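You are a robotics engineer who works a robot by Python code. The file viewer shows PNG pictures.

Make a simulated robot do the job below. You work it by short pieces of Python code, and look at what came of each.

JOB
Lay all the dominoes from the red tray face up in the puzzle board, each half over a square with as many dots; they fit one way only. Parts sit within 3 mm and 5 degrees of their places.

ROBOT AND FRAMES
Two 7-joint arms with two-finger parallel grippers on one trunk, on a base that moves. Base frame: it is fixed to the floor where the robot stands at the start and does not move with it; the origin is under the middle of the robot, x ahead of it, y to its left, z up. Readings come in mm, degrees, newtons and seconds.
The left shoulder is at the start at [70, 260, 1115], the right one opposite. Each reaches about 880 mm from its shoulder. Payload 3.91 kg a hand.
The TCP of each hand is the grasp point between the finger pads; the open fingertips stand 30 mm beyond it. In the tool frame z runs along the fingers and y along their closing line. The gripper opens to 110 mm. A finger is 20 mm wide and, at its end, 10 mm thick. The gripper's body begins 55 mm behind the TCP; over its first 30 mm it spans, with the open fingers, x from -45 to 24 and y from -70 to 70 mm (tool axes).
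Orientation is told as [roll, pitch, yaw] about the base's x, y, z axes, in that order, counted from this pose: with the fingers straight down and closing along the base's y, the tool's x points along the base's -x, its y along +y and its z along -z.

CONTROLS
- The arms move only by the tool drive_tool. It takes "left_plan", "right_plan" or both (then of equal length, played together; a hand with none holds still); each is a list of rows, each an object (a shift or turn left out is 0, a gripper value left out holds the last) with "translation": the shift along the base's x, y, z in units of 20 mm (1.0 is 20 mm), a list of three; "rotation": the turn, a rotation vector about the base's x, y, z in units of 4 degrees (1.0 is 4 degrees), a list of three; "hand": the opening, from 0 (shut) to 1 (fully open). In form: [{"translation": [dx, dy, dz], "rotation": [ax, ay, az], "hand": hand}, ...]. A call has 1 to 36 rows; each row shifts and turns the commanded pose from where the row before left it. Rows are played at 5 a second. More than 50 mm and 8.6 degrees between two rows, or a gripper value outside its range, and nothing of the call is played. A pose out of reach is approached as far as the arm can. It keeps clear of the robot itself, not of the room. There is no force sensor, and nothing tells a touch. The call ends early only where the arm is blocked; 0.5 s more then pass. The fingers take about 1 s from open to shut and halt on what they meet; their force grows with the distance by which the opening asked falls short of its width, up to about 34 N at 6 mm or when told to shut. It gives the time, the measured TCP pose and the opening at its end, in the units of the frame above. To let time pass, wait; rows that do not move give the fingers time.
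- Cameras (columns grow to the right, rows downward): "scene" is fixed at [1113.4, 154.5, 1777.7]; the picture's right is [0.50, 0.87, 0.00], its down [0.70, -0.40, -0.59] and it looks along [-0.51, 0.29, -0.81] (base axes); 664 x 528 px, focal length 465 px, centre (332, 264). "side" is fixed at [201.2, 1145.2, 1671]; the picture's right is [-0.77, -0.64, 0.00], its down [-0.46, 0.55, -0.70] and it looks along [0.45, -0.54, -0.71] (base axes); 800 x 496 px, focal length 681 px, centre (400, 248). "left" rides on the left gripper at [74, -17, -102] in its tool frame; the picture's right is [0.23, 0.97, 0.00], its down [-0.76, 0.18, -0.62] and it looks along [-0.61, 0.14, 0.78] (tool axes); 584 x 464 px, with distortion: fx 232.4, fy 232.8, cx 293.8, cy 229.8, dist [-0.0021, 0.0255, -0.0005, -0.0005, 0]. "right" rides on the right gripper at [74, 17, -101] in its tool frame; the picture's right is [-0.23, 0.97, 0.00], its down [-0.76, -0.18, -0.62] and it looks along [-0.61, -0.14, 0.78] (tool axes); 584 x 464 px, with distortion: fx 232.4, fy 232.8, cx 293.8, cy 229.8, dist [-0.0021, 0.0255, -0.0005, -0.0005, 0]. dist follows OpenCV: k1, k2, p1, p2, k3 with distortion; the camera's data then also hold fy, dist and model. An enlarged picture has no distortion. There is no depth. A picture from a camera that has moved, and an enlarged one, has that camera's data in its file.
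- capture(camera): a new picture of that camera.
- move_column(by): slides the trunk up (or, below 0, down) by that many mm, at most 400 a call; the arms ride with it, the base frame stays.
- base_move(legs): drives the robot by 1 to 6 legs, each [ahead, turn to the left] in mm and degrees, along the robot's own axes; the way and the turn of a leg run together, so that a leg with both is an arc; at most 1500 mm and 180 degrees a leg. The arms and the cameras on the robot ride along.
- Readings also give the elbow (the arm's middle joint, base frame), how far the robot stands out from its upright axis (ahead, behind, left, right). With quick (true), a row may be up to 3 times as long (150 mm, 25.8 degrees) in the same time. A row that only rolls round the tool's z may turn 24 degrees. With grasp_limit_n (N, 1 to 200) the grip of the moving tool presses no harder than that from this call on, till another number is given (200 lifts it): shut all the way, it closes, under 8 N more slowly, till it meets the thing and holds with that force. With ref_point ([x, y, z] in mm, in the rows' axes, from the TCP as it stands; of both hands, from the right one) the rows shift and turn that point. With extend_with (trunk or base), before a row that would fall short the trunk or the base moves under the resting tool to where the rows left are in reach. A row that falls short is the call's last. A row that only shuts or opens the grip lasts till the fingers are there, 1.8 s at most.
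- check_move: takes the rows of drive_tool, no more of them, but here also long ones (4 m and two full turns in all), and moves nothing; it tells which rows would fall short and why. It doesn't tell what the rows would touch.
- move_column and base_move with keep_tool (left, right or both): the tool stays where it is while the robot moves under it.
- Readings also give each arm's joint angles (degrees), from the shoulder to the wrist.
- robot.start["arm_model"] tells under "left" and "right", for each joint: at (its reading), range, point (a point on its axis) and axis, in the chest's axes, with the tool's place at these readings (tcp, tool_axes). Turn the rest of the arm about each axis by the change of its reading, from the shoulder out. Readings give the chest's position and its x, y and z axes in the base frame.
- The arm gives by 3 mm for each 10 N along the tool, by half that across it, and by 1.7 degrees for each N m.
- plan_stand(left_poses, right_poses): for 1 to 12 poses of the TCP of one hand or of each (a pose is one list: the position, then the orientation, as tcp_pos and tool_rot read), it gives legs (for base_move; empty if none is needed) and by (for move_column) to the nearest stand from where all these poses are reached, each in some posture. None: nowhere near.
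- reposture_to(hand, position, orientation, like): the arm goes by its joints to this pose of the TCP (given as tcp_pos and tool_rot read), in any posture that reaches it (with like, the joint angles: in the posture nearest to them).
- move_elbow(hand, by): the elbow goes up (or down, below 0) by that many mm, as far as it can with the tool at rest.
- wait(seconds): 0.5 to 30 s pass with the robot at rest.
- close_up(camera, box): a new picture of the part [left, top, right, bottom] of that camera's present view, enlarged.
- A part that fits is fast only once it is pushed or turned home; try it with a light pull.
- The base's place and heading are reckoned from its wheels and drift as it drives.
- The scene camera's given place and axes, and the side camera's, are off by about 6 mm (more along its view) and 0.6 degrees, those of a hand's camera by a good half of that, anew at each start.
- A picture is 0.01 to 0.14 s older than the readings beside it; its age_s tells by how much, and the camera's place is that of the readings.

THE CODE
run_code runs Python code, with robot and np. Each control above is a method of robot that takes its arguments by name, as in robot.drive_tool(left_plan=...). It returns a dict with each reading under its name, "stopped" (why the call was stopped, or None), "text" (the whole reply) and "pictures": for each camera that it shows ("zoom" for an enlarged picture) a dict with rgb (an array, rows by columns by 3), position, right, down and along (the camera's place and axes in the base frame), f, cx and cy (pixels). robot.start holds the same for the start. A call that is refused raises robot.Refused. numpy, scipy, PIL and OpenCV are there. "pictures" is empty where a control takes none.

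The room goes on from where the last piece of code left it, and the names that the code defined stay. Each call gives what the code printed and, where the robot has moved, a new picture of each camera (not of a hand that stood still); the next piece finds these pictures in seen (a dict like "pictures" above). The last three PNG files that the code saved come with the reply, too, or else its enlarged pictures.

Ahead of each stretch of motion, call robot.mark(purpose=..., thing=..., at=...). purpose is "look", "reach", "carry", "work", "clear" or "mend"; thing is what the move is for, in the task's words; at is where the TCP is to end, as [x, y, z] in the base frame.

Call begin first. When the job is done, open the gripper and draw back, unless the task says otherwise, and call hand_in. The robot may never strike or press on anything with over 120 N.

Request:
begin()

```text
The code runs in /workdir/runs/start0.
time: 0.0
left_tcp_pos: [360.1, 539.5, 1131.2]
left_tool_rot: [-0.1, 0.0, -0.1]
left_opening: 110.1
left_joint angles: [-1.6, 135.0, 6.3, 104.3, -79.9, 44.3, 111.6]
left_elbow: [109.0, 521.9, 1382.5]
right_tcp_pos: [314.0, 36.0, 1131.2]
right_tool_rot: [0.1, 0.0, 0.1]
right_opening: 110.1
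right_joint angles: [134.4, -2.3, -79.2, 108.4, -80.4, 44.2, -150.9]
right_elbow: [334.8, -213.9, 1380.6]
trunk travel left (down, up): [-625.0, 315.0]
robot x, y, heading: [-1.3, 0.1, -0.1]
stands out: [417.0, 284.0, 609.0, 323.0]
chest position: [-0.0, 0.9, 1115.1]
chest axes: [[1.0, 0.0, -0.0001], [0.0, 1.0, -0.0002], [0.0001, 0.0002, 1.0]]
at 0 s; pictures: scene, right, left, side
```

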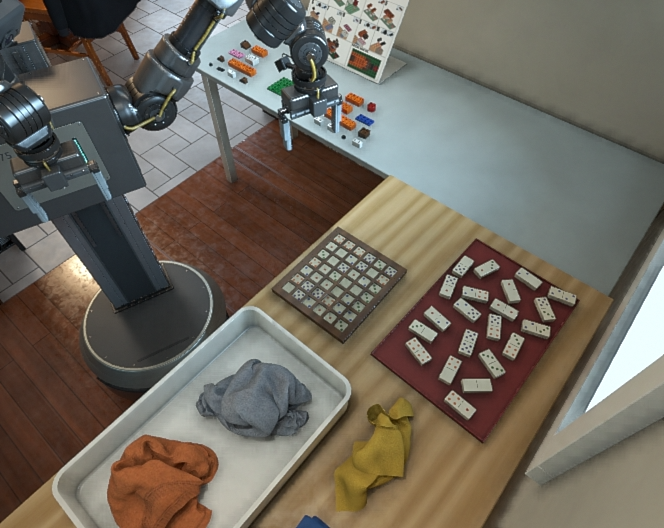

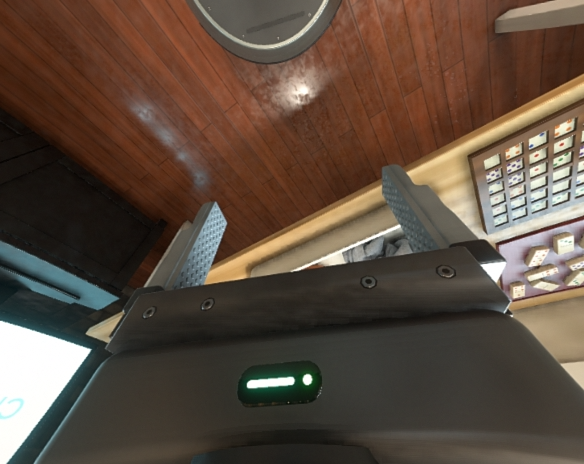

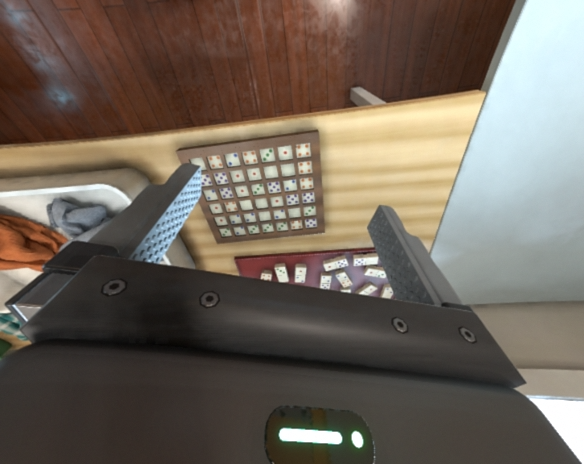

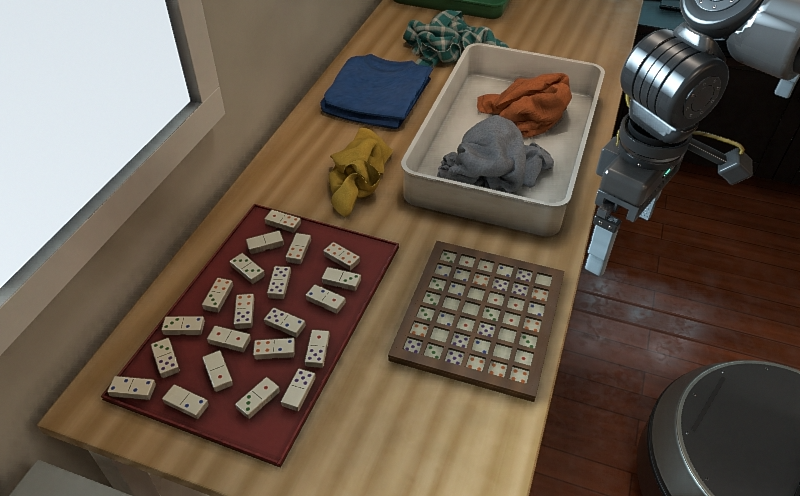

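```python
import os, json
print(robot.start.keys())
print(robot.start['arm_model'])
for k,v in robot.start['pictures'].items():
    print(k, {a:(b if a!='rgb' else b.shape) for a,b in v.items()})
r1=robot.close_up(camera='side', box=[380,230,580,410])
r2=robot.close_up(camera='scene', box=[265,220,415,350])
r3=robot.close_up(camera='left', box=[170,120,335,250])
for r in (r1,r2,r3):
    print(r['text']); 
    for k,v in r['pictures'].items():
        print(k, {a:(b if a!='rgb' else b.shape) for a,b in v.items()})
```

```text
dict_keys(['stopped', 'text', 'time', 'left_tcp_pos', 'left_tool_rot', 'left_opening', 'left_joint angles', 'left_elbow', 'right_tcp_pos', 'right_tool_rot', 'right_opening', 'right_joint angles', 'right_elbow', 'trunk travel left (down, up)', 'robot x, y, heading', 'stands out', 'chest position', 'chest axes', 'pictures', 'arm_model'])
{'left': {'at': [-1.56, 135.02, 6.28, 104.29, -79.89, 44.26, 111.6], 'range': [[-66.0, 170.0], [-23.0, 147.0], [-147.0, 147.0], [2.0, 144.0], [-84.0, 84.0], [-115.0, 115.0], [-172.0, 172.0]], 'point': [[69.9, 187.5, 0.1], [69.9, 259.9, 0.1], [72.1, 340.1, 80.4], [108.0, 524.9, 269.3], [339.1, 487.6, 261.8], [359.0, 537.9, 206.3], [359.0, 537.9, 151.3]], 'axis': [[0.0, -1.0, -0.0002], [0.9996, 0.0, -0.0272], [-0.0192, -0.7067, -0.7073], [0.0903, 0.7033, -0.7051], [-0.2643, -0.6657, -0.6978], [-0.9294, 0.369, 0.0], [0.0001, 0.0, 1.0]], 'slides': [False, False, False, False, False, False, False], 'tcp': [359.0, 537.9, 16.3], 'tool_axes': [[-1.0, 0.0009, 0.0001], [0.0009, 1.0, 0.0], [-0.0001, 0.0, -1.0]]}, 'right': {'at': [134.41, -2.27, -79.23, 108.42, -80.35, 44.18, -150.95], 'range': [[-66.0, 170.0], [-23.0, 147.0], [-147.0, 147.0], [2.0, 144.0], [-84.0, 84.0], [-115.0, 115.0], [-172.0, 172.0]], 'point': [[69.9, -188.1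, 0.0], [69.9, -260.4, 0.0], [150.9, -256.0, 79.4], [335.0, -215.1, 267.9], [267.2, 8.9, 261.8], [314.5, 35.2, 206.2], [314.5, 35.2, 151.2]], 'axis': [[0.0, -1.0, -0.0002], [0.6999, 0.0002, -0.7143], [0.7137, 0.0394, 0.6993], [-0.6823, -0.1869, 0.7068], [0.6271, 0.3475, 0.6972], [-0.4849, 0.8745, 0.0003], [0.0002, 0.0004, -1.0]], 'slides': [False, False, False, False, False, False, False], 'tcp': [314.5, 35.2, 16.2], 'tool_axes': [[-1.0, 0.0008, -0.0002], [0.0008, 1.0, 0.0004], [0.0002, 0.0004, -1.0]]}}
scene {'position': array([1113.4,  154.5, 1777.7]), 'right': array([0.4995, 0.8663, 0.    ]), 'down': array([ 0.7001, -0.4037, -0.589 ]), 'along': array([-0.5103,  0.2942, -0.8081]), 'f': 464.7, 'cx': 332.0, 'cy': 264.0, 'age_s': 0.104, 'rgb': (528, 664, 3)}
right {'position': array([ 241.1,   52.7, 1233.3]), 'right': array([ 0.2284,  0.9736, -0.002 ]), 'down': array([ 0.7612, -0.1773,  0.6239]), 'along': array([ 0.607 , -0.144 , -0.7816]), 'f': 232.4, 'cx': 293.8, 'cy': 229.8, 'fy': 232.8, 'dist': array([-0.0021,  0.0255, -0.0005, -0.0005,  0.    ]), 'model': 'radial', 'age_s': 0.028, 'rgb': (464, 584, 3)}
left {'position': array([ 285.9,  521.5, 1232.2]), 'right': array([-0.2254,  0.9743, -0.0011]), 'down': array([0.762 , 0.177 , 0.6229]), 'along': array([ 0.6071,  0.1395, -0.7823]), 'f': 232.4, 'cx': 293.8, 'cy': 229.8, 'fy': 232.8, 'dist': array([-0.0021,  0.0255, -0.0005, -0.0005,  0.    ]), 'model': 'radial', 'age_s': 0.033, 'rgb': (464, 584, 3)}
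side {'position': array([ 201.2, 1145.2, 1671. ]), 'right': array([-0.7678, -0.6407,  0.    ]), 'down': array([-0.4578,  0.5487, -0.6995]), 'along': array([ 0.4481, -0.5371, -0.7146]), 'f': 681.4, 'cx': 400.0, 'cy': 248.0, 'age_s': 0.107, 'rgb': (496, 800, 3)}
2.76 times; it has an f, cx and cy of its own
zoom {'position': array([ 201.2, 1145.2, 1671. ]), 'right': array([-0.7678, -0.6407,  0.    ]), 'down': array([-0.4578,  0.5487, -0.6995]), 'along': array([ 0.4481, -0.5371, -0.7146]), 'f': 1877.6, 'cx': 179.6, 'cy': 49.6, 'age_s': 0.107, 'rgb': (496, 800, 3)}
4.06 times; it has an f, cx and cy of its own
zoom {'position': array([1113.4,  154.5, 1777.7]), 'right': array([0.4995, 0.8663, 0.    ]), 'down': array([ 0.7001, -0.4037, -0.589 ]), 'along': array([-0.5103,  0.2942, -0.8081]), 'f': 1887.5, 'cx': 299.5, 'cy': 178.7, 'age_s': 0.104, 'rgb': (528, 664, 3)}
3.55 times; it has an f, cx and cy of its own
zoom {'position': array([ 285.9,  521.5, 1232.2]), 'right': array([-0.2254,  0.9743, -0.0011]), 'down': array([0.762 , 0.177 , 0.6229]), 'along': array([ 0.6071,  0.1395, -0.7823]), 'f': 824.0, 'cx': 437.7, 'cy': 389.2, 'age_s': 0.033, 'rgb': (462, 584, 3)}
at 0 s; pictures: 002_zoom.png, 003_zoom.png, 004_zoom.png
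```

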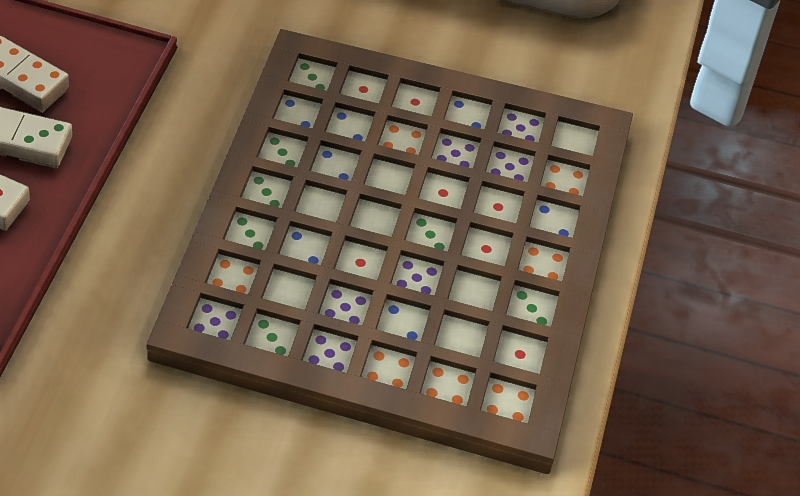

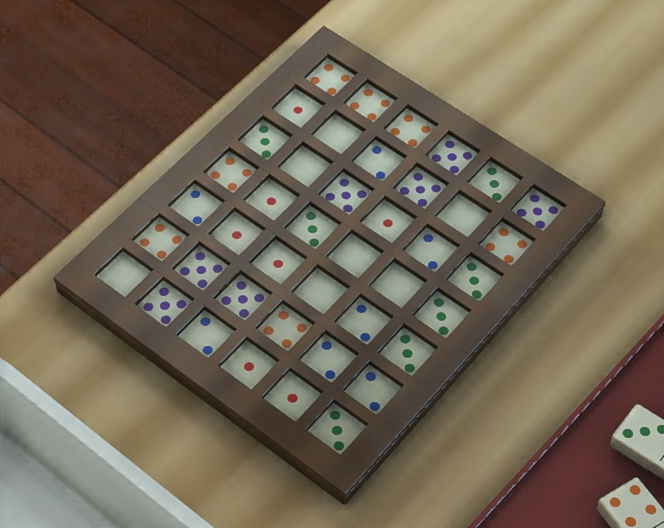

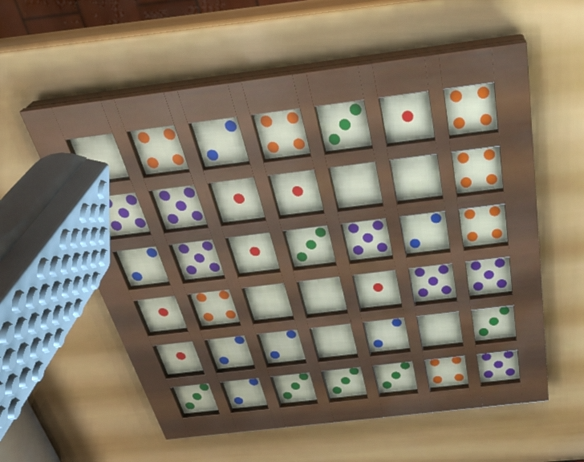

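```python
Z={}
Z['side_board']=r1['pictures']['zoom']; Z['scene_board']=r2['pictures']['zoom']; Z['left_board']=r3['pictures']['zoom']
Z['side_tray']=robot.close_up(camera='side', box=[90,195,410,475])['pictures']['zoom']
Z['scene_tray']=robot.close_up(camera='scene', box=[365,230,590,450])['pictures']['zoom']
Z['side_t1']=robot.close_up(camera='side', box=[215,335,348,425])['pictures']['zoom']
```

```text
at 0 s; pictures: 005_zoom.png, 006_zoom.png, 007_zoom.png
```

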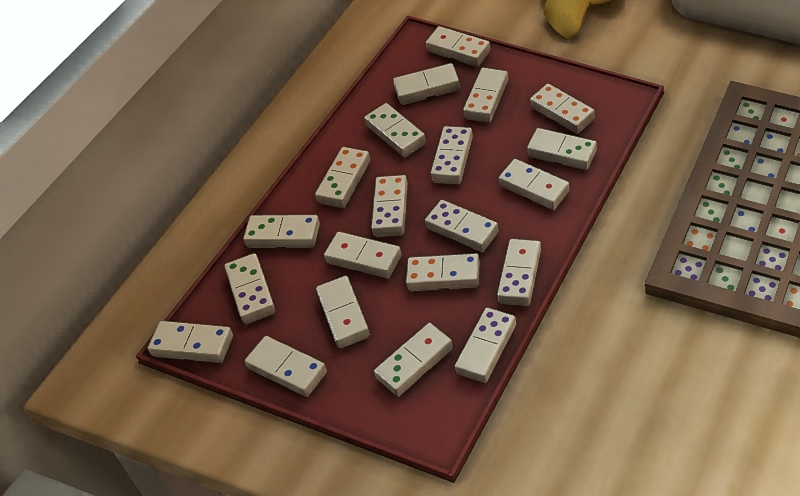

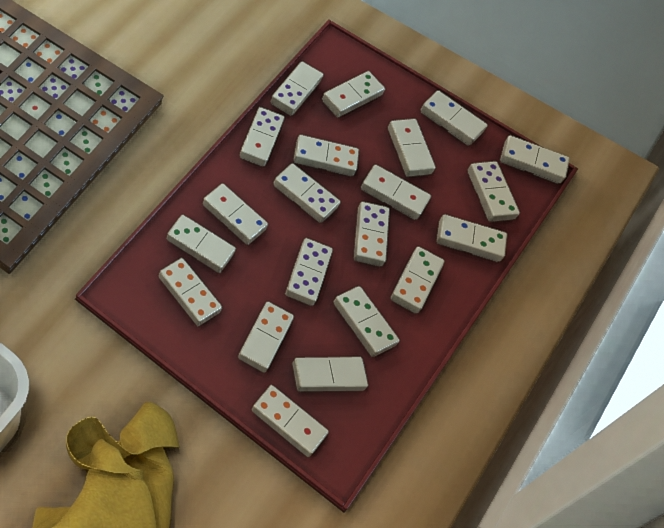

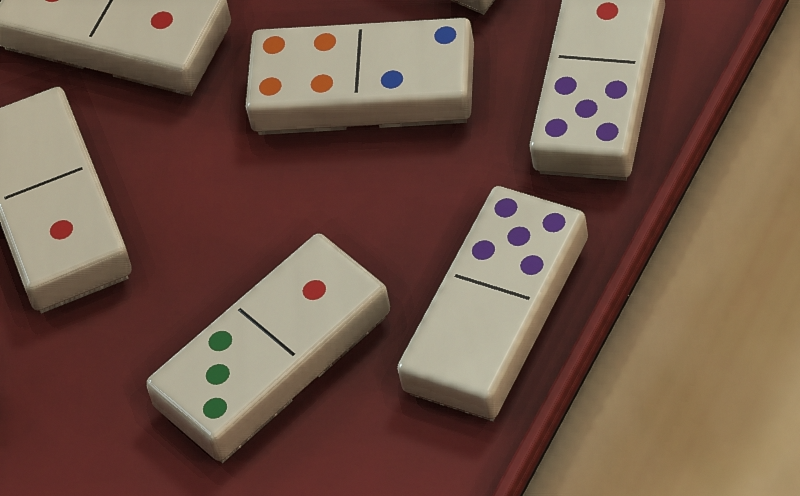

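```python
G=np.array([[0,4,2,4,3,1,4],[5,5,1,1,0,0,4],[2,5,1,3,5,2,4],[1,4,0,0,1,5,5],[1,2,2,0,2,0,3],[3,2,3,3,3,4,5]])
sols=[]
def rec(cov,used,cur):
    f=np.argwhere(~cov)
    if len(f)==0: sols.append(list(cur)); return
    i,j=f[0]
    for di,dj in((0,1),(1,0)):
        a,b=i+di,j+dj
        if a<6 and b<7 and not cov[a,b]:
            k=tuple(sorted((G[i,j],G[a,b])))
            if k not in used:
                cov[i,j]=cov[a,b]=True
                rec(cov,used|{k},cur+[((int(i),int(j)),(int(a),int(b)))])
                cov[i,j]=cov[a,b]=False
rec(np.zeros((6,7),bool),frozenset(),[])
print(len(sols))
SOL=sols[0]
M=np.full((6,7),' ',dtype=object)
for n,(a,b) in enumerate(SOL):
    M[a]=M[b]=chr(65+n); print(chr(65+n),a,b,G[a],G[b])
for i in range(6): print(' '.join(f'{M[i,j]}{G[i,j]}' for j in range(7)))
import cv2
from PIL import Image
def ray(c,u,v):
    x=(u-c['cx'])/c['f']; y=(v-c['cy'])/c.get('fy',c['f'])
    if 'dist' in c:
        K=np.array([[c['f'],0,c['cx']],[0,c['fy'],c['cy']],[0,0,1]])
        x,y=cv2.undistortPoints(np.array([[[u,v]]],float),K,np.array(c['dist']))[0,0]
    d=c['along']+x*c['right']+y*c['down']
    return np.array(c['position'],float),d/np.linalg.norm(d)
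def tri(obs):
    A=np.zeros((3,3));b=np.zeros(3)
    R=[ray(*o) for o in obs]
    for p,d in R:
        P=np.eye(3)-np.outer(d,d);A+=P;b+=P@p
    X=np.linalg.solve(A,b)
    return X,[round(float(np.linalg.norm(np.cross(X-p,d))),1) for p,d in R]
sb,cb,lb=Z['side_board'],Z['scene_board'],Z['left_board']
for nm,o in {'near-left':[(sb,553,459),(cb,324,26),(lb,527,42)],'far-left':[(sb,147,346),(cb,605,203),(lb,549,400)],'far-right':[(sb,281,30),(cb,346,492),(lb,166,439)],'near-right':[(sb,633,113),(cb,54,279),(lb,21,110)]}.items():
    print(nm,tri(o),tri(o[:2]))
```

```text
1
A (0, 0) (1, 0) 0 5
B (0, 1) (1, 1) 4 5
C (0, 2) (1, 2) 2 1
D (0, 3) (1, 3) 4 1
E (0, 4) (1, 4) 3 0
F (0, 5) (1, 5) 1 0
G (0, 6) (1, 6) 4 4
H (2, 0) (2, 1) 2 5
I (2, 2) (2, 3) 1 3
J (2, 4) (3, 4) 5 1
K (2, 5) (2, 6) 2 4
L (3, 0) (4, 0) 1 1
M (3, 1) (3, 2) 4 0
N (3, 3) (4, 3) 0 0
O (3, 5) (3, 6) 5 5
P (4, 1) (4, 2) 2 2
Q (4, 4) (4, 5) 2 0
R (4, 6) (5, 6) 3 5
S (5, 0) (5, 1) 3 2
T (5, 2) (5, 3) 3 3
U (5, 4) (5, 5) 3 4
A0 B4 C2 D4 E3 F1 G4
A5 B5 C1 D1 E0 F0 G4
H2 H5 I1 I3 J5 K2 K4
L1 M4 M0 N0 J1 O5 O5
L1 P2 P2 N0 Q2 Q0 R3
S3 S2 T3 T3 U3 U4 R5
near-left (array([395.00996399, 592.62899023, 797.3968216 ]), [4.7, 4.4, 0.3]) (array([395.16519757, 592.72376443, 797.59164845]), [4.6, 4.6])
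far-left (array([612.0758644 , 674.71231201, 797.28043032]), [5.0, 5.9, 2.7]) (array([610.68491971, 675.09929197, 794.96472105]), [5.2, 5.2])
far-right (array([706.17211704, 425.48636117, 799.51989587]), [7.5, 5.5, 3.6]) (array([705.16426548, 427.3593438 , 797.57454638]), [6.2, 6.2])
near-right (array([489.69225271, 342.88993933, 797.70072929]), [6.5, 4.2, 2.5]) (array([490.37377541, 344.25347571, 798.18595133]), [5.3, 5.3])
at 0 s; pictures: none, as the robot has not moved
```

```python
def cu(cam,box):
    return robot.close_up(camera=cam, box=[float(b) for b in box])['pictures']['zoom']
def proj(c,X):
    X=np.atleast_2d(X).astype(float)-c['position']
    z=X@c['along']; x=X@c['right']/z; y=X@c['down']/z
    if 'dist' in c:
        k1,k2,p1,p2,k3=c['dist']; r2=x*x+y*y; s=1+k1*r2+k2*r2**2+k3*r2**3
        x,y=x*s+2*p1*x*y+p2*(r2+2*x*x), y*s+p1*(r2+2*y*y)+2*p2*x*y
    return np.stack([c['cx']+c['f']*x,c['cy']+c.get('fy',c['f'])*y],1)
def save(name,rgb,scale=1):
    im=Image.fromarray(np.ascontiguousarray(rgb).astype(np.uint8))
    if scale!=1: im=im.resize((int(im.width*scale),int(im.height*scale)),Image.LANCZOS)
    im.save(name)
a=cu('side',[150,305,283,387]); b=cu('side',[380,320,513,402]); c=cu('scene',[435,345,545,432])
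save('a.png',a['rgb'],2); save('b.png',b['rgb'],2); save('c.png',c['rgb'],2)
Z['a'],Z['b'],Z['c']=a,b,c
print(a['f'],b['f'],c['f'])
```

```text
4098.5 4098.5 2805.2
at 0 s; pictures: a.png, b.png, c.png
```

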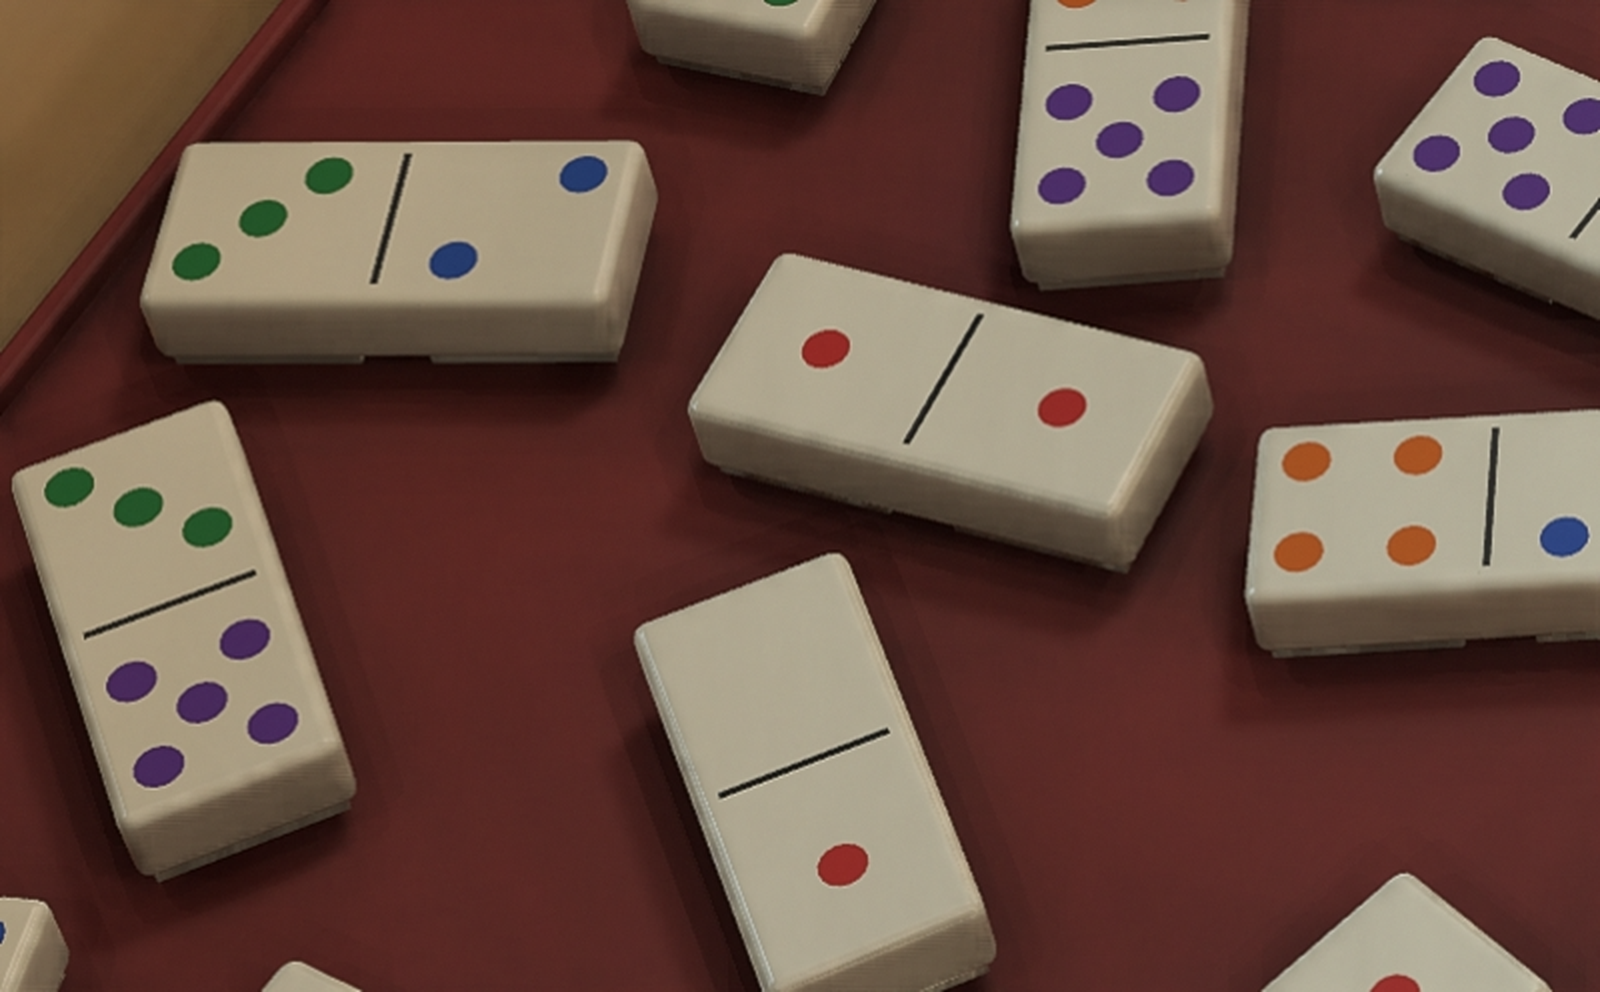

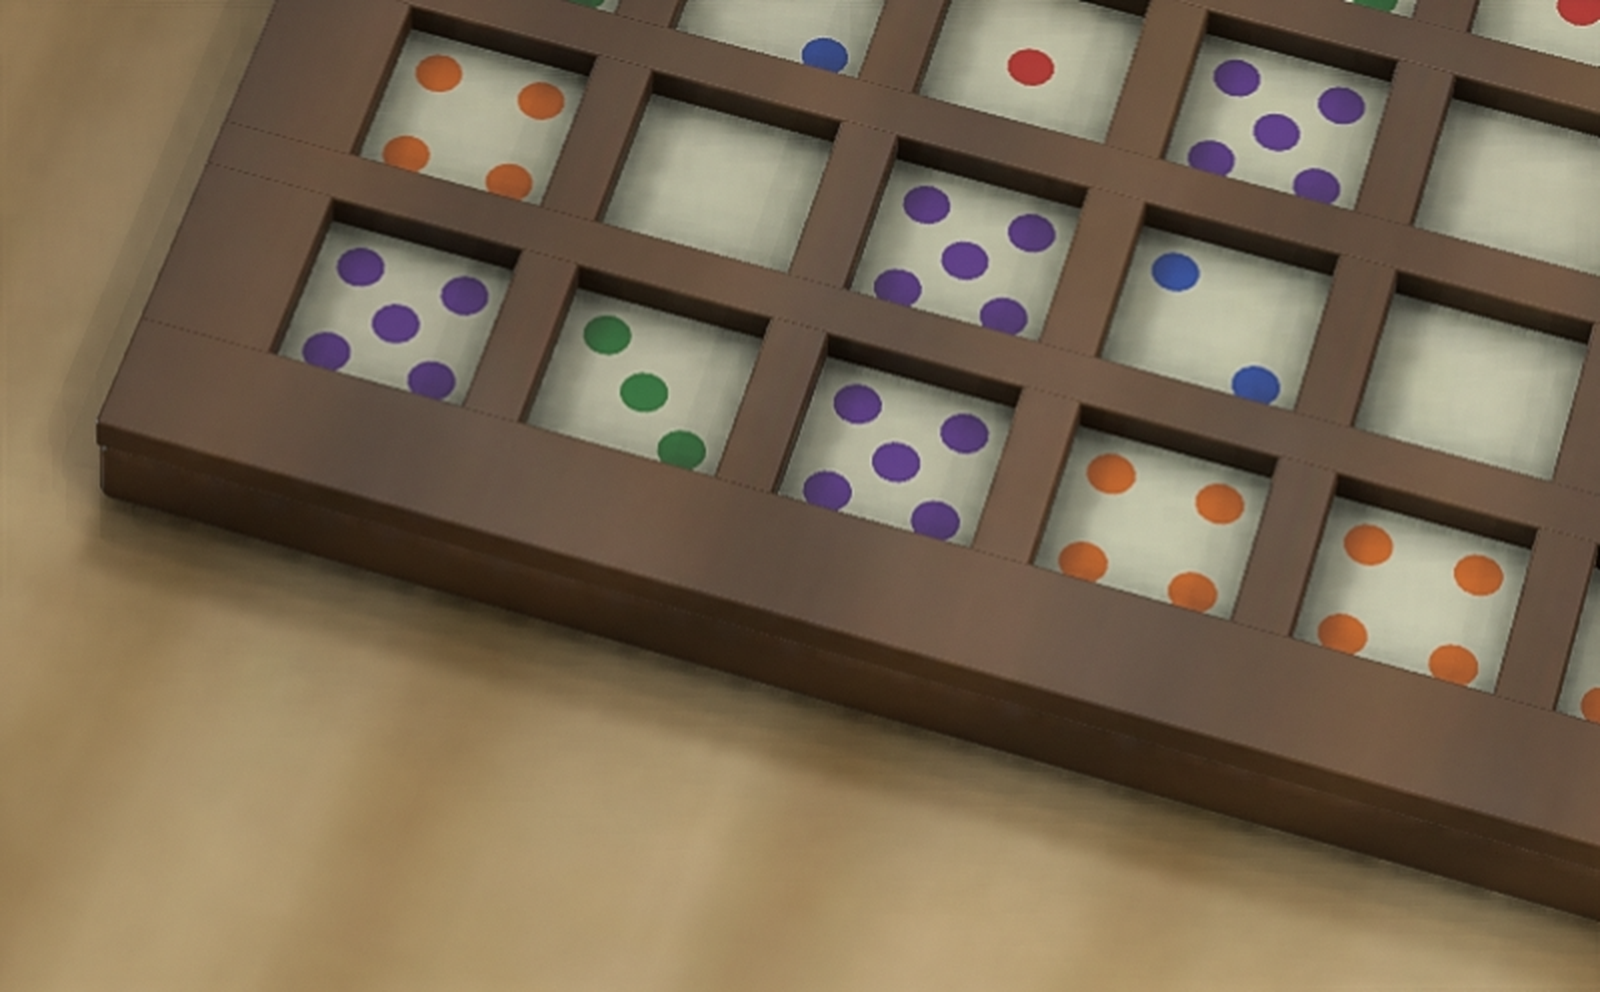

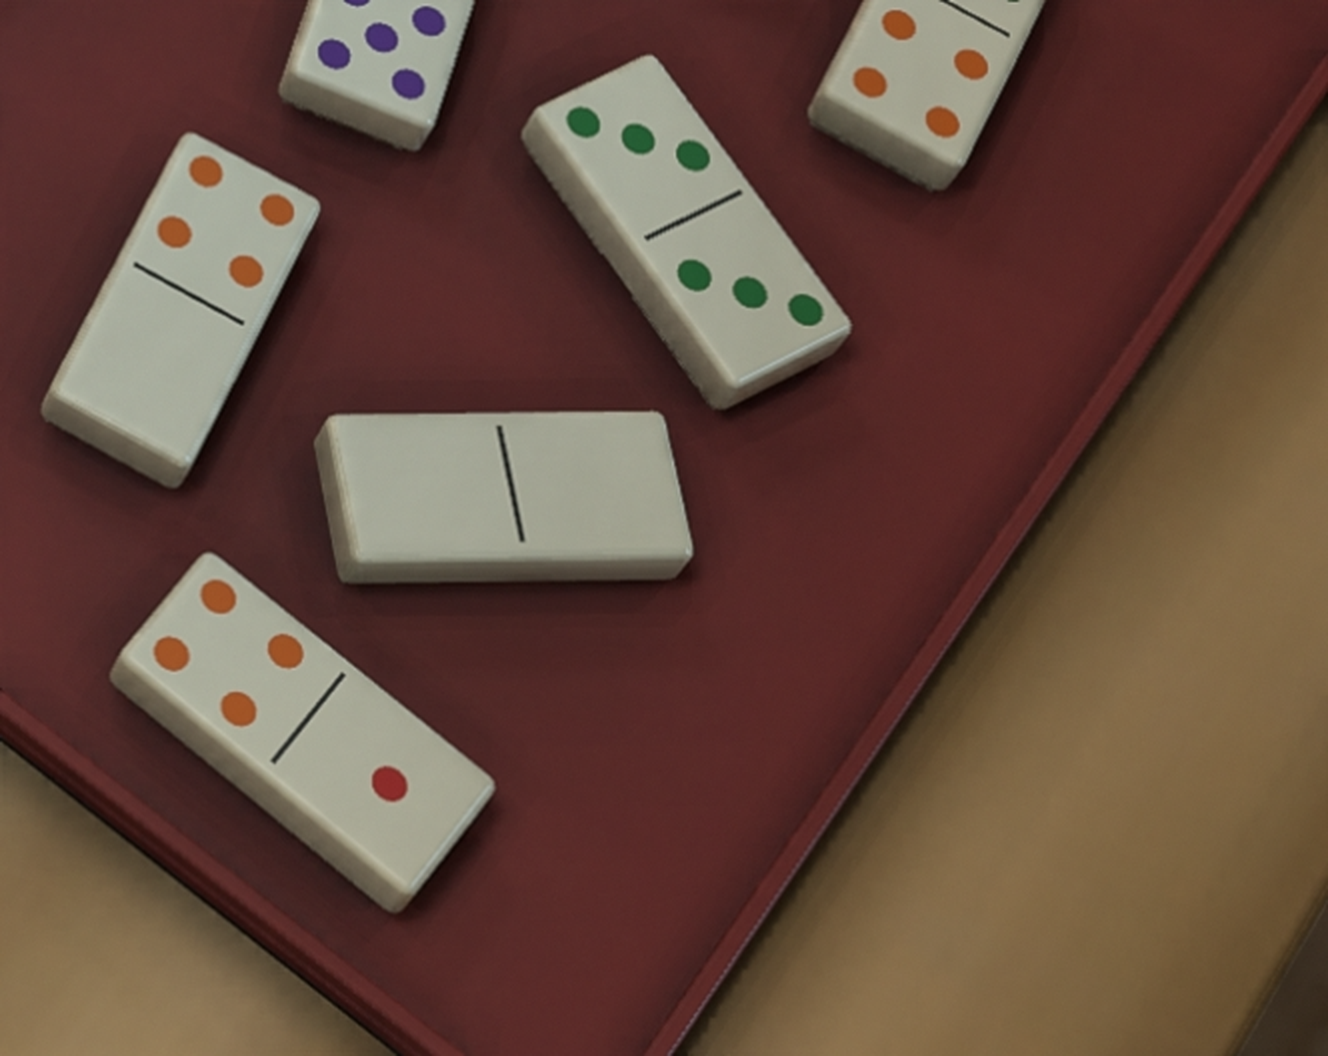

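```python
from scipy import ndimage as ndi
from scipy.spatial.transform import Rotation as Rot
from scipy.optimize import least_squares
def dots(c,minarea=25,maxarea=20000,dbg=False):
    """coloured dots on a pale ground: list of (u,v,cls,area,quality)"""
    im=cv2.GaussianBlur(c['rgb'].astype(np.float32),(0,0),0.8)
    mx=im.max(2); mn=im.min(2); sat=(mx-mn)/(mx+8)
    m=sat>0.40
    m=ndi.binary_opening(m,iterations=1)
    lab,n=ndi.label(m); out=[]
    H,W=m.shape
    for i,sl in enumerate(ndi.find_objects(lab)):
        mm=lab[sl]==i+1; A=mm.sum()
        if A<minarea or A>maxarea: continue
        r=max(3,int(0.25*np.sqrt(A)))
        y0,y1,x0,x1=sl[0].start-r-1,sl[0].stop+r+1,sl[1].start-r-1,sl[1].stop+r+1
        if y0<0 or x0<0 or y1>H or x1>W: continue
        mm=ndi.binary_fill_holes(lab[y0:y1,x0:x1]==i+1); p=im[y0:y1,x0:x1]
        dt=ndi.distance_transform_edt(~mm)
        core=ndi.binary_erosion(mm,iterations=max(1,int(np.sqrt(A)*0.15)))
        if core.sum()<3: continue
        col=np.median(p[core],0); ring=(dt>r*0.6)&(dt<=r); bg=np.median(p[ring],0)
        if (bg.max()-bg.min())/(bg.max()+8)>0.38 or bg.min()<col.min()+25: continue
        h=cv2.cvtColor(np.uint8([[col]]),cv2.COLOR_RGB2HSV)[0,0][0]*2.0
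        cls=1 if (h<11 or h>335) else 4 if h<50 else 3 if 85<h<175 else 2 if 195<h<243 else 5 if 243<=h<310 else -1
        if cls<0: continue
        ch=int(np.argmax(bg-col))
        al=np.clip((bg[ch]-p[...,ch])/(bg[ch]-col[ch]),0,1)
        m2=(al>0.5)&(dt<=r)
        l2,_=ndi.label(m2); ids=l2[core]; m2=l2==np.bincount(ids[ids>0]).argmax()
        cs,_=cv2.findContours(cv2.resize((al*ndi.binary_dilation(m2,iterations=2)).astype(np.float32),None,fx=4,fy=4,interpolation=cv2.INTER_LINEAR).__gt__(0.5).astype(np.uint8),cv2.RETR_EXTERNAL,cv2.CHAIN_APPROX_NONE)
        cc=max(cs,key=len)[:,0,:].astype(np.float32)
        if len(cc)<10: continue
        (ex,ey),(ea,eb),ang=cv2.fitEllipse(cc)
        t=np.radians(ang); d=cc-[ex,ey]
        q=np.hypot((d[:,0]*np.cos(t)+d[:,1]*np.sin(t))/(ea/2),(-d[:,0]*np.sin(t)+d[:,1]*np.cos(t))/(eb/2))
        out.append((x0+(ex+0.5)/4,y0+(ey+0.5)/4,cls,ea*eb*np.pi/64,float(np.std(q))))
    return out
def tiles(cam,box,W,H,zoom=6,ov=0.2):
    w,h=W/zoom,H/zoom
    nx=max(1,int(np.ceil((box[2]-box[0]-w)/(w*(1-ov))))+1); ny=max(1,int(np.ceil((box[3]-box[1]-h)/(h*(1-ov))))+1)
    T=[]
    for y in np.linspace(box[1],max(box[1],box[3]-h),ny):
        for x in np.linspace(box[0],max(box[0],box[2]-w),nx):
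            x_=min(max(x,0),W-w); y_=min(max(y,0),H-h)
            T.append(cu(cam,[x_,y_,x_+w,y_+h]))
    return T
SZ={'side':(800,496),'scene':(664,528),'left':(584,464),'right':(584,464)}
def collect(T,qmax=0.03):
    P=[]
    for c in T:
        for u,v,cls,A,q in dots(c):
            if q>qmax: continue
            x=(u-c['cx'])/c['f']; y=(v-c['cy'])/c['f']; rad=np.sqrt(A/np.pi)/c['f']
            for p in P:
                if np.hypot(p[0]/p[4]-x,p[1]/p[4]-y)<rad*0.6:
                    p[0]+=x;p[1]+=y;p[4]+=1;break
            else: P.append([x,y,cls,rad,1])
    return np.array([[p[0]/p[4],p[1]/p[4],p[2],p[3]] for p in P]).reshape(-1,4)
T0={}
T0['side']=tiles('side',[100,200,410,430],800,496)+tiles('side',[395,240,565,395],800,496)
T0['scene']=tiles('scene',[400,250,580,425],664,528)+tiles('scene',[275,228,405,340],664,528)
T0['left']=tiles('left',[180,135,325,240],584,464,zoom=4)+tiles('left',[255,245,400,305],584,464,zoom=4)
T0['right']=tiles('right',[470,110,584,300],584,464,zoom=4)
D0={k:collect(v) for k,v in T0.items()}
print({k:(len(T0[k]),len(v)) for k,v in D0.items()})
save('a.png',T0['left'][0]['rgb']); save('b.png',T0['left'][-1]['rgb']); save('c.png',T0['right'][0]['rgb'])
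```

```text
{'side': (18, 165), 'scene': (10, 185), 'left': (2, 90), 'right': (2, 15)}
at 0 s; pictures: a.png, b.png, c.png
```

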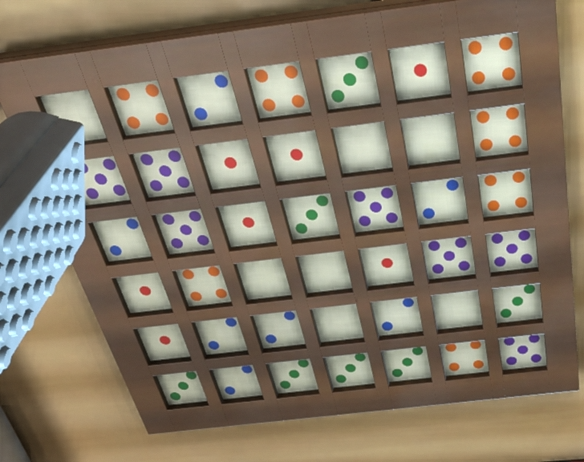

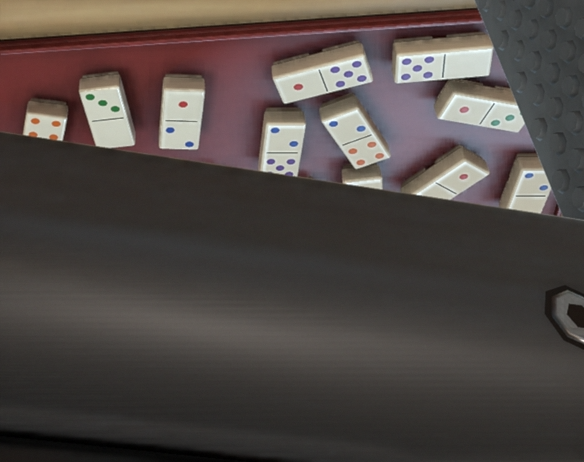

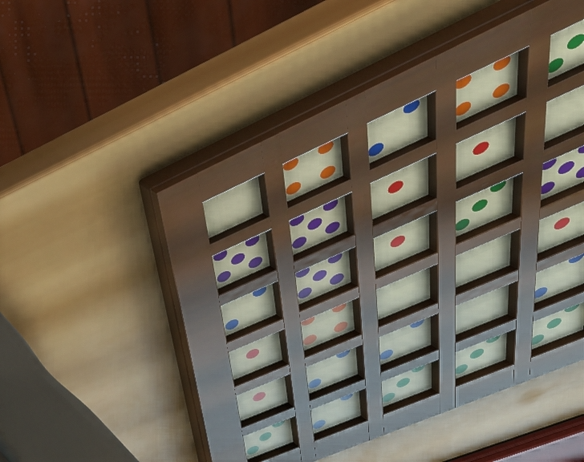

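```python
def onplane(c,u,v,z):
    p,d=ray(c,u,v); return p+d*(z-p[2])/d[2]
st=Z['side_tray']
init={(1,4):((443,37),(474,47)),(0,0):((410,86),(441,77)),(0,4):((491,81),(481,102)),(4,4):((549,97),(576,112)),(3,3):((382,117),(406,137)),(5,5):((455,139),(448,164)),
(0,3):((546,141),(580,149)),(1,2):((549,186),(518,173)),(3,4):((335,186),(350,160)),(4,5):((391,188),(388,215)),(2,5):((476,229),(446,214)),(2,3):((300,227),(263,227)),
(1,1):((344,245),(380,254)),(2,4):((461,267),(425,269)),(1,5):((523,251),(516,283)),(3,5):((243,269),(255,299)),(0,1):((336,292),(347,322)),(2,2):((171,336),(208,339)),
(0,2):((268,354),(301,369)),(1,3):((428,341),(397,368)),(0,5):((478,355),(496,323))}
KEYS=sorted(init); assert len(KEYS)==21
CAM0={k:robot.start['pictures'][k] for k in SZ}
ct=Z['scene_tray']
print('dom top',tri([(st,443,37),(ct,307,431)]),tri([(st,428,341),(ct,343,97)]),tri([(st,549,186),(ct,224,200)]))
print('board dot',tri([(sb,520,354),(cb,298,110),(lb,407,116)]),tri([(sb,363,89),(cb,292,398),(lb,180,356)]))
for k in KEYS:
    A=onplane(st,*init[k][0],803);B=onplane(st,*init[k][1],803)
    print(k,((A+B)/2).round(1),round(np.linalg.norm(A-B),1),round(np.degrees(np.arctan2(*(B-A)[1::-1])),1))
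```

```text
dom top (array([975.0617781 , 573.1620878 , 800.82797122]), [7.6, 7.6]) (array([710.27812996, 839.07935112, 800.40335902]), [5.0, 5.0]) (array([749.24527952, 650.70494058, 800.80809245]), [5.5, 5.5])
board dot (array([446.92680436, 542.28211069, 793.0795807 ]), [5.2, 4.7, 1.0]) (array([635.32870406, 430.71402212, 794.43098918]), [7.3, 5.7, 2.8])
(0, 0) [944.2 635.7 803. ] 32.4 -116.6
(0, 1) [795.3 867.4 803. ] 34.3 156.2
(0, 2) [789.2 932.5 803. ] 33.6 -165.3
(0, 3) [777.5 609.5 803. ] 35.0 -157.4
(0, 4) [886.8 606.2 803. ] 30.5 116.6
(0, 5) [676.3 809.8 803. ] 33.5 -70.9
(1, 1) [829.3 816.1 803. ] 35.4 -156.6
(1, 2) [768.9 659.1 803. ] 34.4 12.1
(1, 3) [712.9 860.  803. ] 34.0 89.6
(1, 4) [961.6 573.7 803. ] 37.7 -164.2
(1, 5) [707.7 739.4 803. ] 34.8 124.5
(2, 2) [869.2 969.1 803. ] 32.0 -145.4
(2, 3) [905.1 846.3 803. ] 33.6 39.8
(2, 4) [758.6 783.6 803. ] 31.5 43.8
(2, 5) [784.6 737.5 803. ] 34.2 9.3
(3, 3) [921.  698.3 803. ] 38.5 175.9
(3, 4) [913.2 768.9 803. ] 33.3 -64.3
(3, 5) [876.1 903.6 803. ] 36.5 159.6
(4, 4) [815.2 570.1 803. ] 35.0 -176.5
(4, 5) [852.6 763.5 803. ] 32.3 134.1
(5, 5) [854.1 684.1 803. ] 32.3 125.0
at 0 s; pictures: none, as the robot has not moved
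```

```python
def pat(n,s):
    return {0:[],1:[(0,0)],2:[(1,s),(-1,-s)],3:[(1,s),(0,0),(-1,-s)],4:[(1,1),(1,-1),(-1,1),(-1,-1)],5:[(1,1),(1,-1),(-1,1),(-1,-1),(0,0)]}[n]
def R2(deg):
    t=np.radians(deg); return np.array([[np.cos(t),-np.sin(t)],[np.sin(t),np.cos(t)]])
def board_dots(b,s=-1):
    x,y,yaw,z,p,o=b; P=[];C=[]
    for i in range(6):
        for j in range(7):
            for a,c in pat(G[i,j],s):
                P.append([(i-2.5)*p+a*o,(j-3)*p+c*o]);C.append(G[i,j])
    P=np.array(P)@R2(yaw).T+[x,y]
    return np.c_[P,np.full(len(P),z)],np.array(C)
def dom_dots(k,pose,z,h,o,s=-1):
    P=[];C=[]
    for n,sg in zip(k,(-1,1)):
        for a,c in pat(n,s): P.append([sg*h+a*o,c*o]);C.append(n)
    if not P: return np.zeros((0,3)),np.zeros(0,int)
    P=np.array(P)@R2(pose[2]).T+pose[:2]
    return np.c_[P,np.full(len(P),z)],np.array(C)
def camR(c): 
    R=np.stack([c['right'],c['down'],c['along']],1).astype(float); u,_,vt=np.linalg.svd(R); return u@vt
def corr(c,d):
    R=camR(c); c2=dict(c); c2['position']=np.array(c['position'],float)+R@d[:3]
    R=R@Rot.from_rotvec(np.radians(d[3:6])).as_matrix()
    c2['right'],c2['down'],c2['along']=R.T; return c2
def nproj(c,X):
    X=np.atleast_2d(X)-c['position']; z=X@c['along']; return np.stack([X@c['right']/z,X@c['down']/z],1),z
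def nplane(c,xy,z):
    d=c['along']+xy[:,:1]*c['right']+xy[:,1:2]*c['down']; return c['position']+d*((z-c['position'][2])/d[:,2])[:,None]
import matplotlib; matplotlib.use('Agg'); import matplotlib.pyplot as plt
fig,ax=plt.subplots(figsize=(13,13))
for nm,mk in (('side','o'),('scene','x'),('left','+')):
    X=nplane(CAM0[nm],D0[nm][:,:2],797)
    ax.scatter(X[:,0],X[:,1],c=[['k','r','b','g','orange','purple'][int(c)] for c in D0[nm][:,2]],marker=mk,s=22)
ax.set_aspect('equal'); plt.tight_layout(); plt.savefig('a.png',dpi=90); plt.close()
```

```text
Traceback (most recent call last):
  File "code7", line 31, in <module>
    import matplotlib; matplotlib.use('Agg'); import matplotlib.pyplot as plt
    ^^^^^^^^^^^^^^^^^
ModuleNotFoundError: No module named 'matplotlib'
at 0 s; pictures: none, as the robot has not moved
```

```python
def ortho(T,x0,x1,y0,y1,z,s=3,d=None,org=None,yaw=0):
    """rows = +x downward, cols = +y rightward (as the hand camera sees it)"""
    xs=np.arange(x0,x1,1/s)+0.5/s; ys=np.arange(y0,y1,1/s)+0.5/s
    X,Y=np.meshgrid(xs,ys,indexing='ij'); P=np.c_[X.ravel(),Y.ravel()]
    if org is not None: P=P@R2(yaw).T+org
    P=np.c_[P,np.full(len(P),z)]
    out=np.zeros(X.shape+(3,),np.uint8); best=np.full(X.shape,-1.0)
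    for c in T:
        cc=corr(c,d) if d is not None else c
        uv=proj(cc,P).reshape(X.shape+(2,)).astype(np.float32); H,W=c['rgb'].shape[:2]
        m=np.minimum(np.minimum(uv[...,0],W-uv[...,0]),np.minimum(uv[...,1],H-uv[...,1]))
        im=cv2.remap(c['rgb'],uv[...,0]-0.5,uv[...,1]-0.5,cv2.INTER_LINEAR)
        w=(m>best)&(m>0); out[w]=im[w]; best[w]=m[w]
    return out
save('a.png',ortho(T0['side'],370,1030,320,1020,801,1.6))
save('b.png',ortho(T0['scene'],370,1030,320,1020,801,1.6))
```

```text
at 0 s; pictures: a.png, b.png
```

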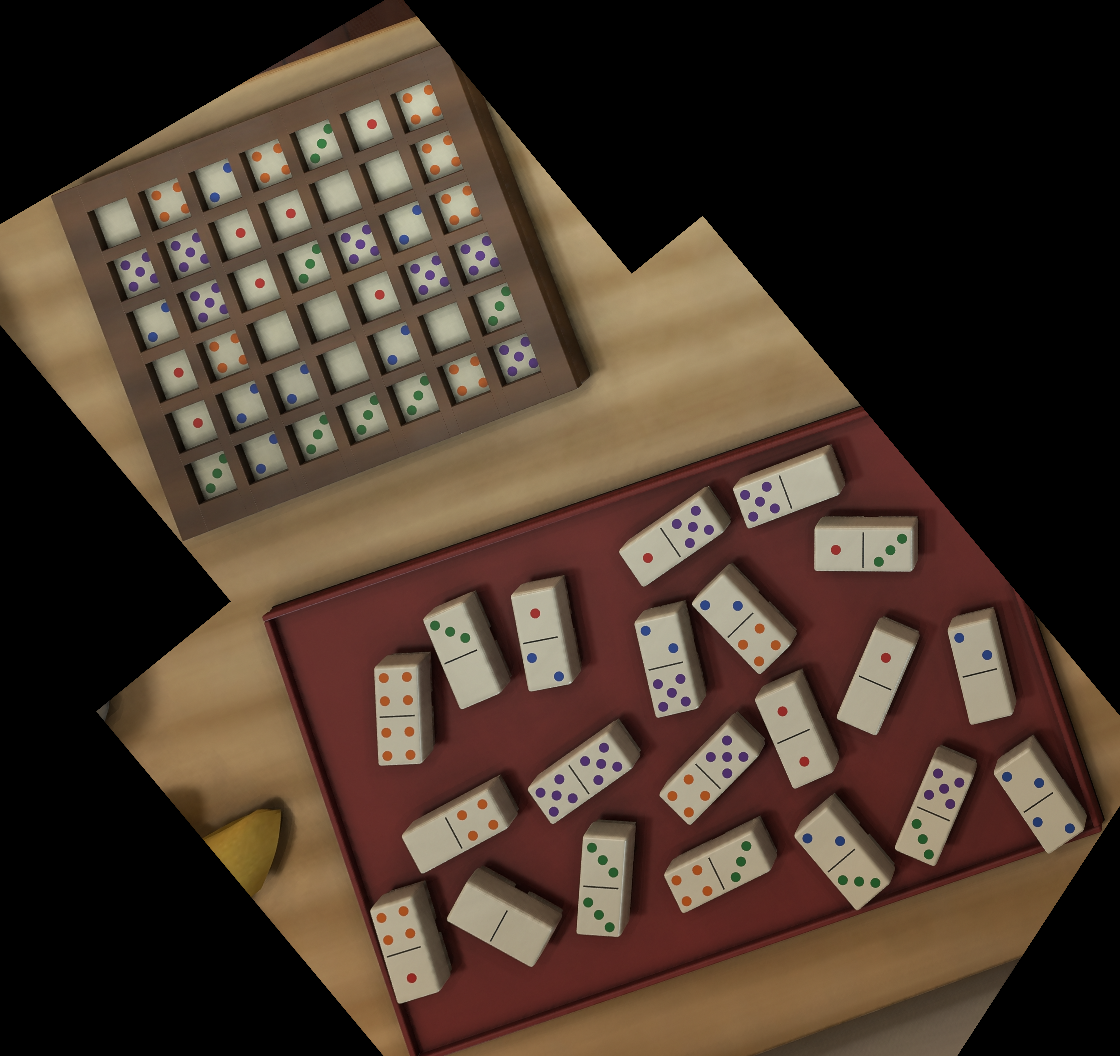

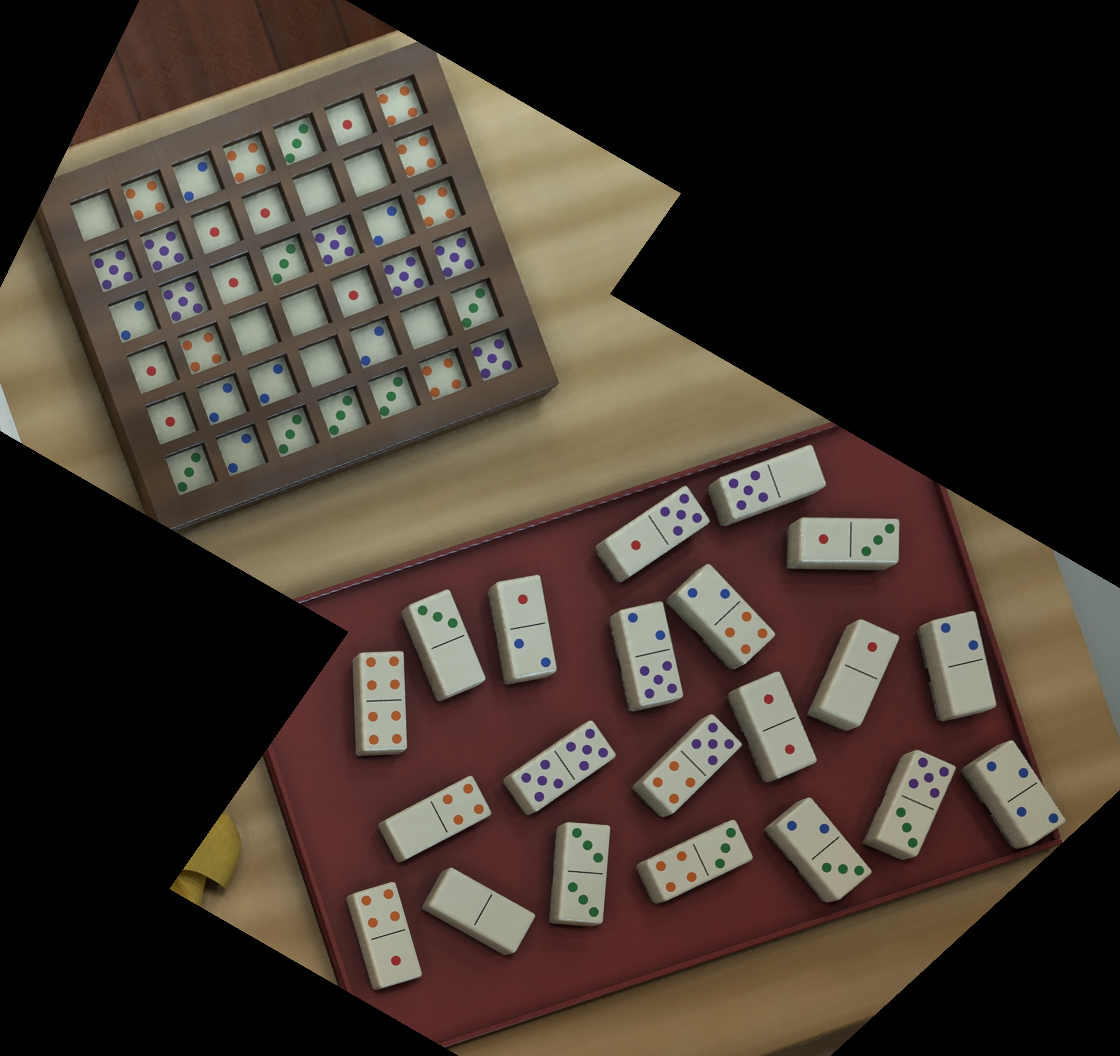

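```python
from scipy.spatial import cKDTree
DP={}
for k in KEYS:
    A=onplane(st,*init[k][0],801);B=onplane(st,*init[k][1],801)
    DP[k]=np.r_[((A+B)/2)[:2],np.degrees(np.arctan2(*(B-A)[1::-1]))]
BD=np.array([551,509,20.7,793.5,34,7.3]); DG=np.array([801,17,7.5])
def match(c,obs,P,C,tol):
    idx=[];oi=[]
    for n,o in enumerate(obs):
        w=np.where(C==o[2])[0]
        if not len(w): continue
        X=nplane(c,np.repeat(o[None,:2],len(w),0),P[w,2]); dd=np.linalg.norm(X-P[w],axis=1)
        if dd.min()<tol: idx.append(w[dd.argmin()]); oi.append(n)
    return np.array(oi,int),np.array(idx,int)
def allpts(BD,DG,DP):
    Ps=[board_dots(BD)]+[dom_dots(k,DP[k],*DG,s=1) for k in KEYS]
    return np.vstack([p for p,_ in Ps]),np.concatenate([c for _,c in Ps])
P,C=allpts(BD,DG,DP)
CD={k:np.zeros(6) for k in SZ}
for nm in SZ:
    best=(0,)
    for dx in np.arange(-14,15,2):
        for dy in np.arange(-16,17,2):
            X=nplane(CAM0[nm],D0[nm][:,:2],796)[:,:2]+[dx,dy]
            sc=0
            for cl in range(1,6):
                w=D0[nm][:,2]==cl
                if w.any(): sc+=np.exp(-(cKDTree(P[C==cl,:2]).query(X[w])[0]/3.5)**2).sum()
            if sc>best[0]: best=(sc,dx,dy)
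    print(nm,best); CD[nm][:3]=camR(CAM0[nm]).T@[best[1],best[2],0]
def pack(): return np.r_[BD,DG,np.concatenate([DP[k] for k in KEYS]),np.concatenate([CD[k] for k in SZ])]
def unpack(v): return v[:6],v[6:9],{k:v[9+3*i:12+3*i] for i,k in enumerate(KEYS)},{k:v[72+6*i:78+6*i] for i,k in enumerate(SZ)}
PRI={'side':np.r_[3.5,3.5,6,[0.35]*3],'scene':np.r_[3.5,3.5,6,[0.35]*3],'left':np.r_[2,2,3,[0.2]*3],'right':np.r_[2,2,3,[0.2]*3]}
DP0={k:v.copy() for k,v in DP.items()}
for it,tol in enumerate((6,5,3,1.5)):
    P,C=allpts(BD,DG,DP)
    Mt={nm:match(corr(CAM0[nm],CD[nm]),D0[nm],P,C,tol) for nm in SZ}
    def res(v,ret=False):
        b,g,dp,cd=unpack(v); P,C=allpts(b,g,dp); r=[];rr={}
        for nm in SZ:
            oi,idx=Mt[nm]; xy,z=nproj(corr(CAM0[nm],cd[nm]),P[idx]); e=(xy-D0[nm][oi,:2])*z[:,None]; rr[nm]=e
            e=e.ravel()/0.15; r+=[np.sign(e)*np.sqrt(2*(np.sqrt(1+e*e)-1)),cd[nm]/PRI[nm]]
        r+=[(dp[k]-DP0[k])/[10,10,10] for k in KEYS]
        return rr if ret else np.concatenate(r)
    s=least_squares(res,pack(),max_nfev=40); BD,DG,DP,CD=unpack(s.x)
    print(tol,{nm:(len(e),np.sqrt((e**2).mean()).round(3)) for nm,e in res(s.x,True).items()})
np.set_printoptions(precision=2,suppress=True,linewidth=150)
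print(BD,DG);print(CD)
sd=np.sqrt(np.diag(np.linalg.inv(s.jac.T@s.jac))); print(sd[:9])
for k in KEYS: print(k,DP[k])
```

```text
side (np.float64(84.03295931521811), np.int64(-4), np.int64(2))
scene (np.float64(90.20530807908568), np.int64(4), np.int64(4))
left (np.float64(79.78115120441902), np.int64(0), np.int64(2))
right (np.float64(14.255779029714361), np.int64(4), np.int64(4))
6 {'side': (111, np.float64(0.251)), 'scene': (138, np.float64(1.653)), 'left': (88, np.float64(0.042)), 'right': (15, np.float64(0.055))}
5 {'side': (127, np.float64(1.533)), 'scene': (174, np.float64(0.059)), 'left': (90, np.float64(0.047)), 'right': (15, np.float64(0.046))}
3 {'side': (165, np.float64(0.022)), 'scene': (185, np.float64(0.027)), 'left': (90, np.float64(0.043)), 'right': (15, np.float64(0.045))}
1.5 {'side': (165, np.float64(0.022)), 'scene': (185, np.float64(0.027)), 'left': (90, np.float64(0.043)), 'right': (15, np.float64(0.045))}
[549.77 510.68  20.69 791.06  34.11   7.36] [800.99  17.06   7.22]
{'side': array([-4.93, -0.77, -0.72, -0.07,  0.52,  0.17]), 'scene': array([ 6.51, -1.39, -3.72, -0.16, -0.05, -0.16]), 'left': array([ 0.76, -0.09,  6.28,  0.4 ,  0.28, -0.04]), 'right': array([-1.46, -0.07, -4.18, -0.15, -0.07, -0.09])}
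[1.24 1.12 0.09 1.95 0.09 0.02 1.94 0.05 0.02]
(0, 0) [ 945.96  634.48 -116.64]
(0, 1) [794.27 863.96 157.24]
(0, 2) [ 788.44  929.09 -166.79]
(0, 3) [ 776.07  604.76 -157.49]
(0, 4) [885.65 599.68 117.78]
(0, 5) [674.8  808.53 -69.82]
(1, 1) [ 827.07  812.49 -156.83]
(1, 2) [766.06 654.62  10.42]
(1, 3) [711.32 856.82  89.23]
(1, 4) [ 959.45  568.11 -163.48]
(1, 5) [705.67 736.33 124.15]
(2, 2) [ 869.29  965.15 -146.32]
(2, 3) [904.57 841.92  39.94]
(2, 4) [757.59 779.78  43.6 ]
(2, 5) [782.73 732.9   12.71]
(3, 3) [920.23 691.49 175.68]
(3, 4) [912.13 763.81 -64.31]
(3, 5) [875.92 899.58 156.45]
(4, 4) [ 812.85  564.77 -177.68]
(4, 5) [851.58 758.88 134.95]
(5, 5) [853.06 678.19 124.82]
at 0 s; pictures: none, as the robot has not moved
```

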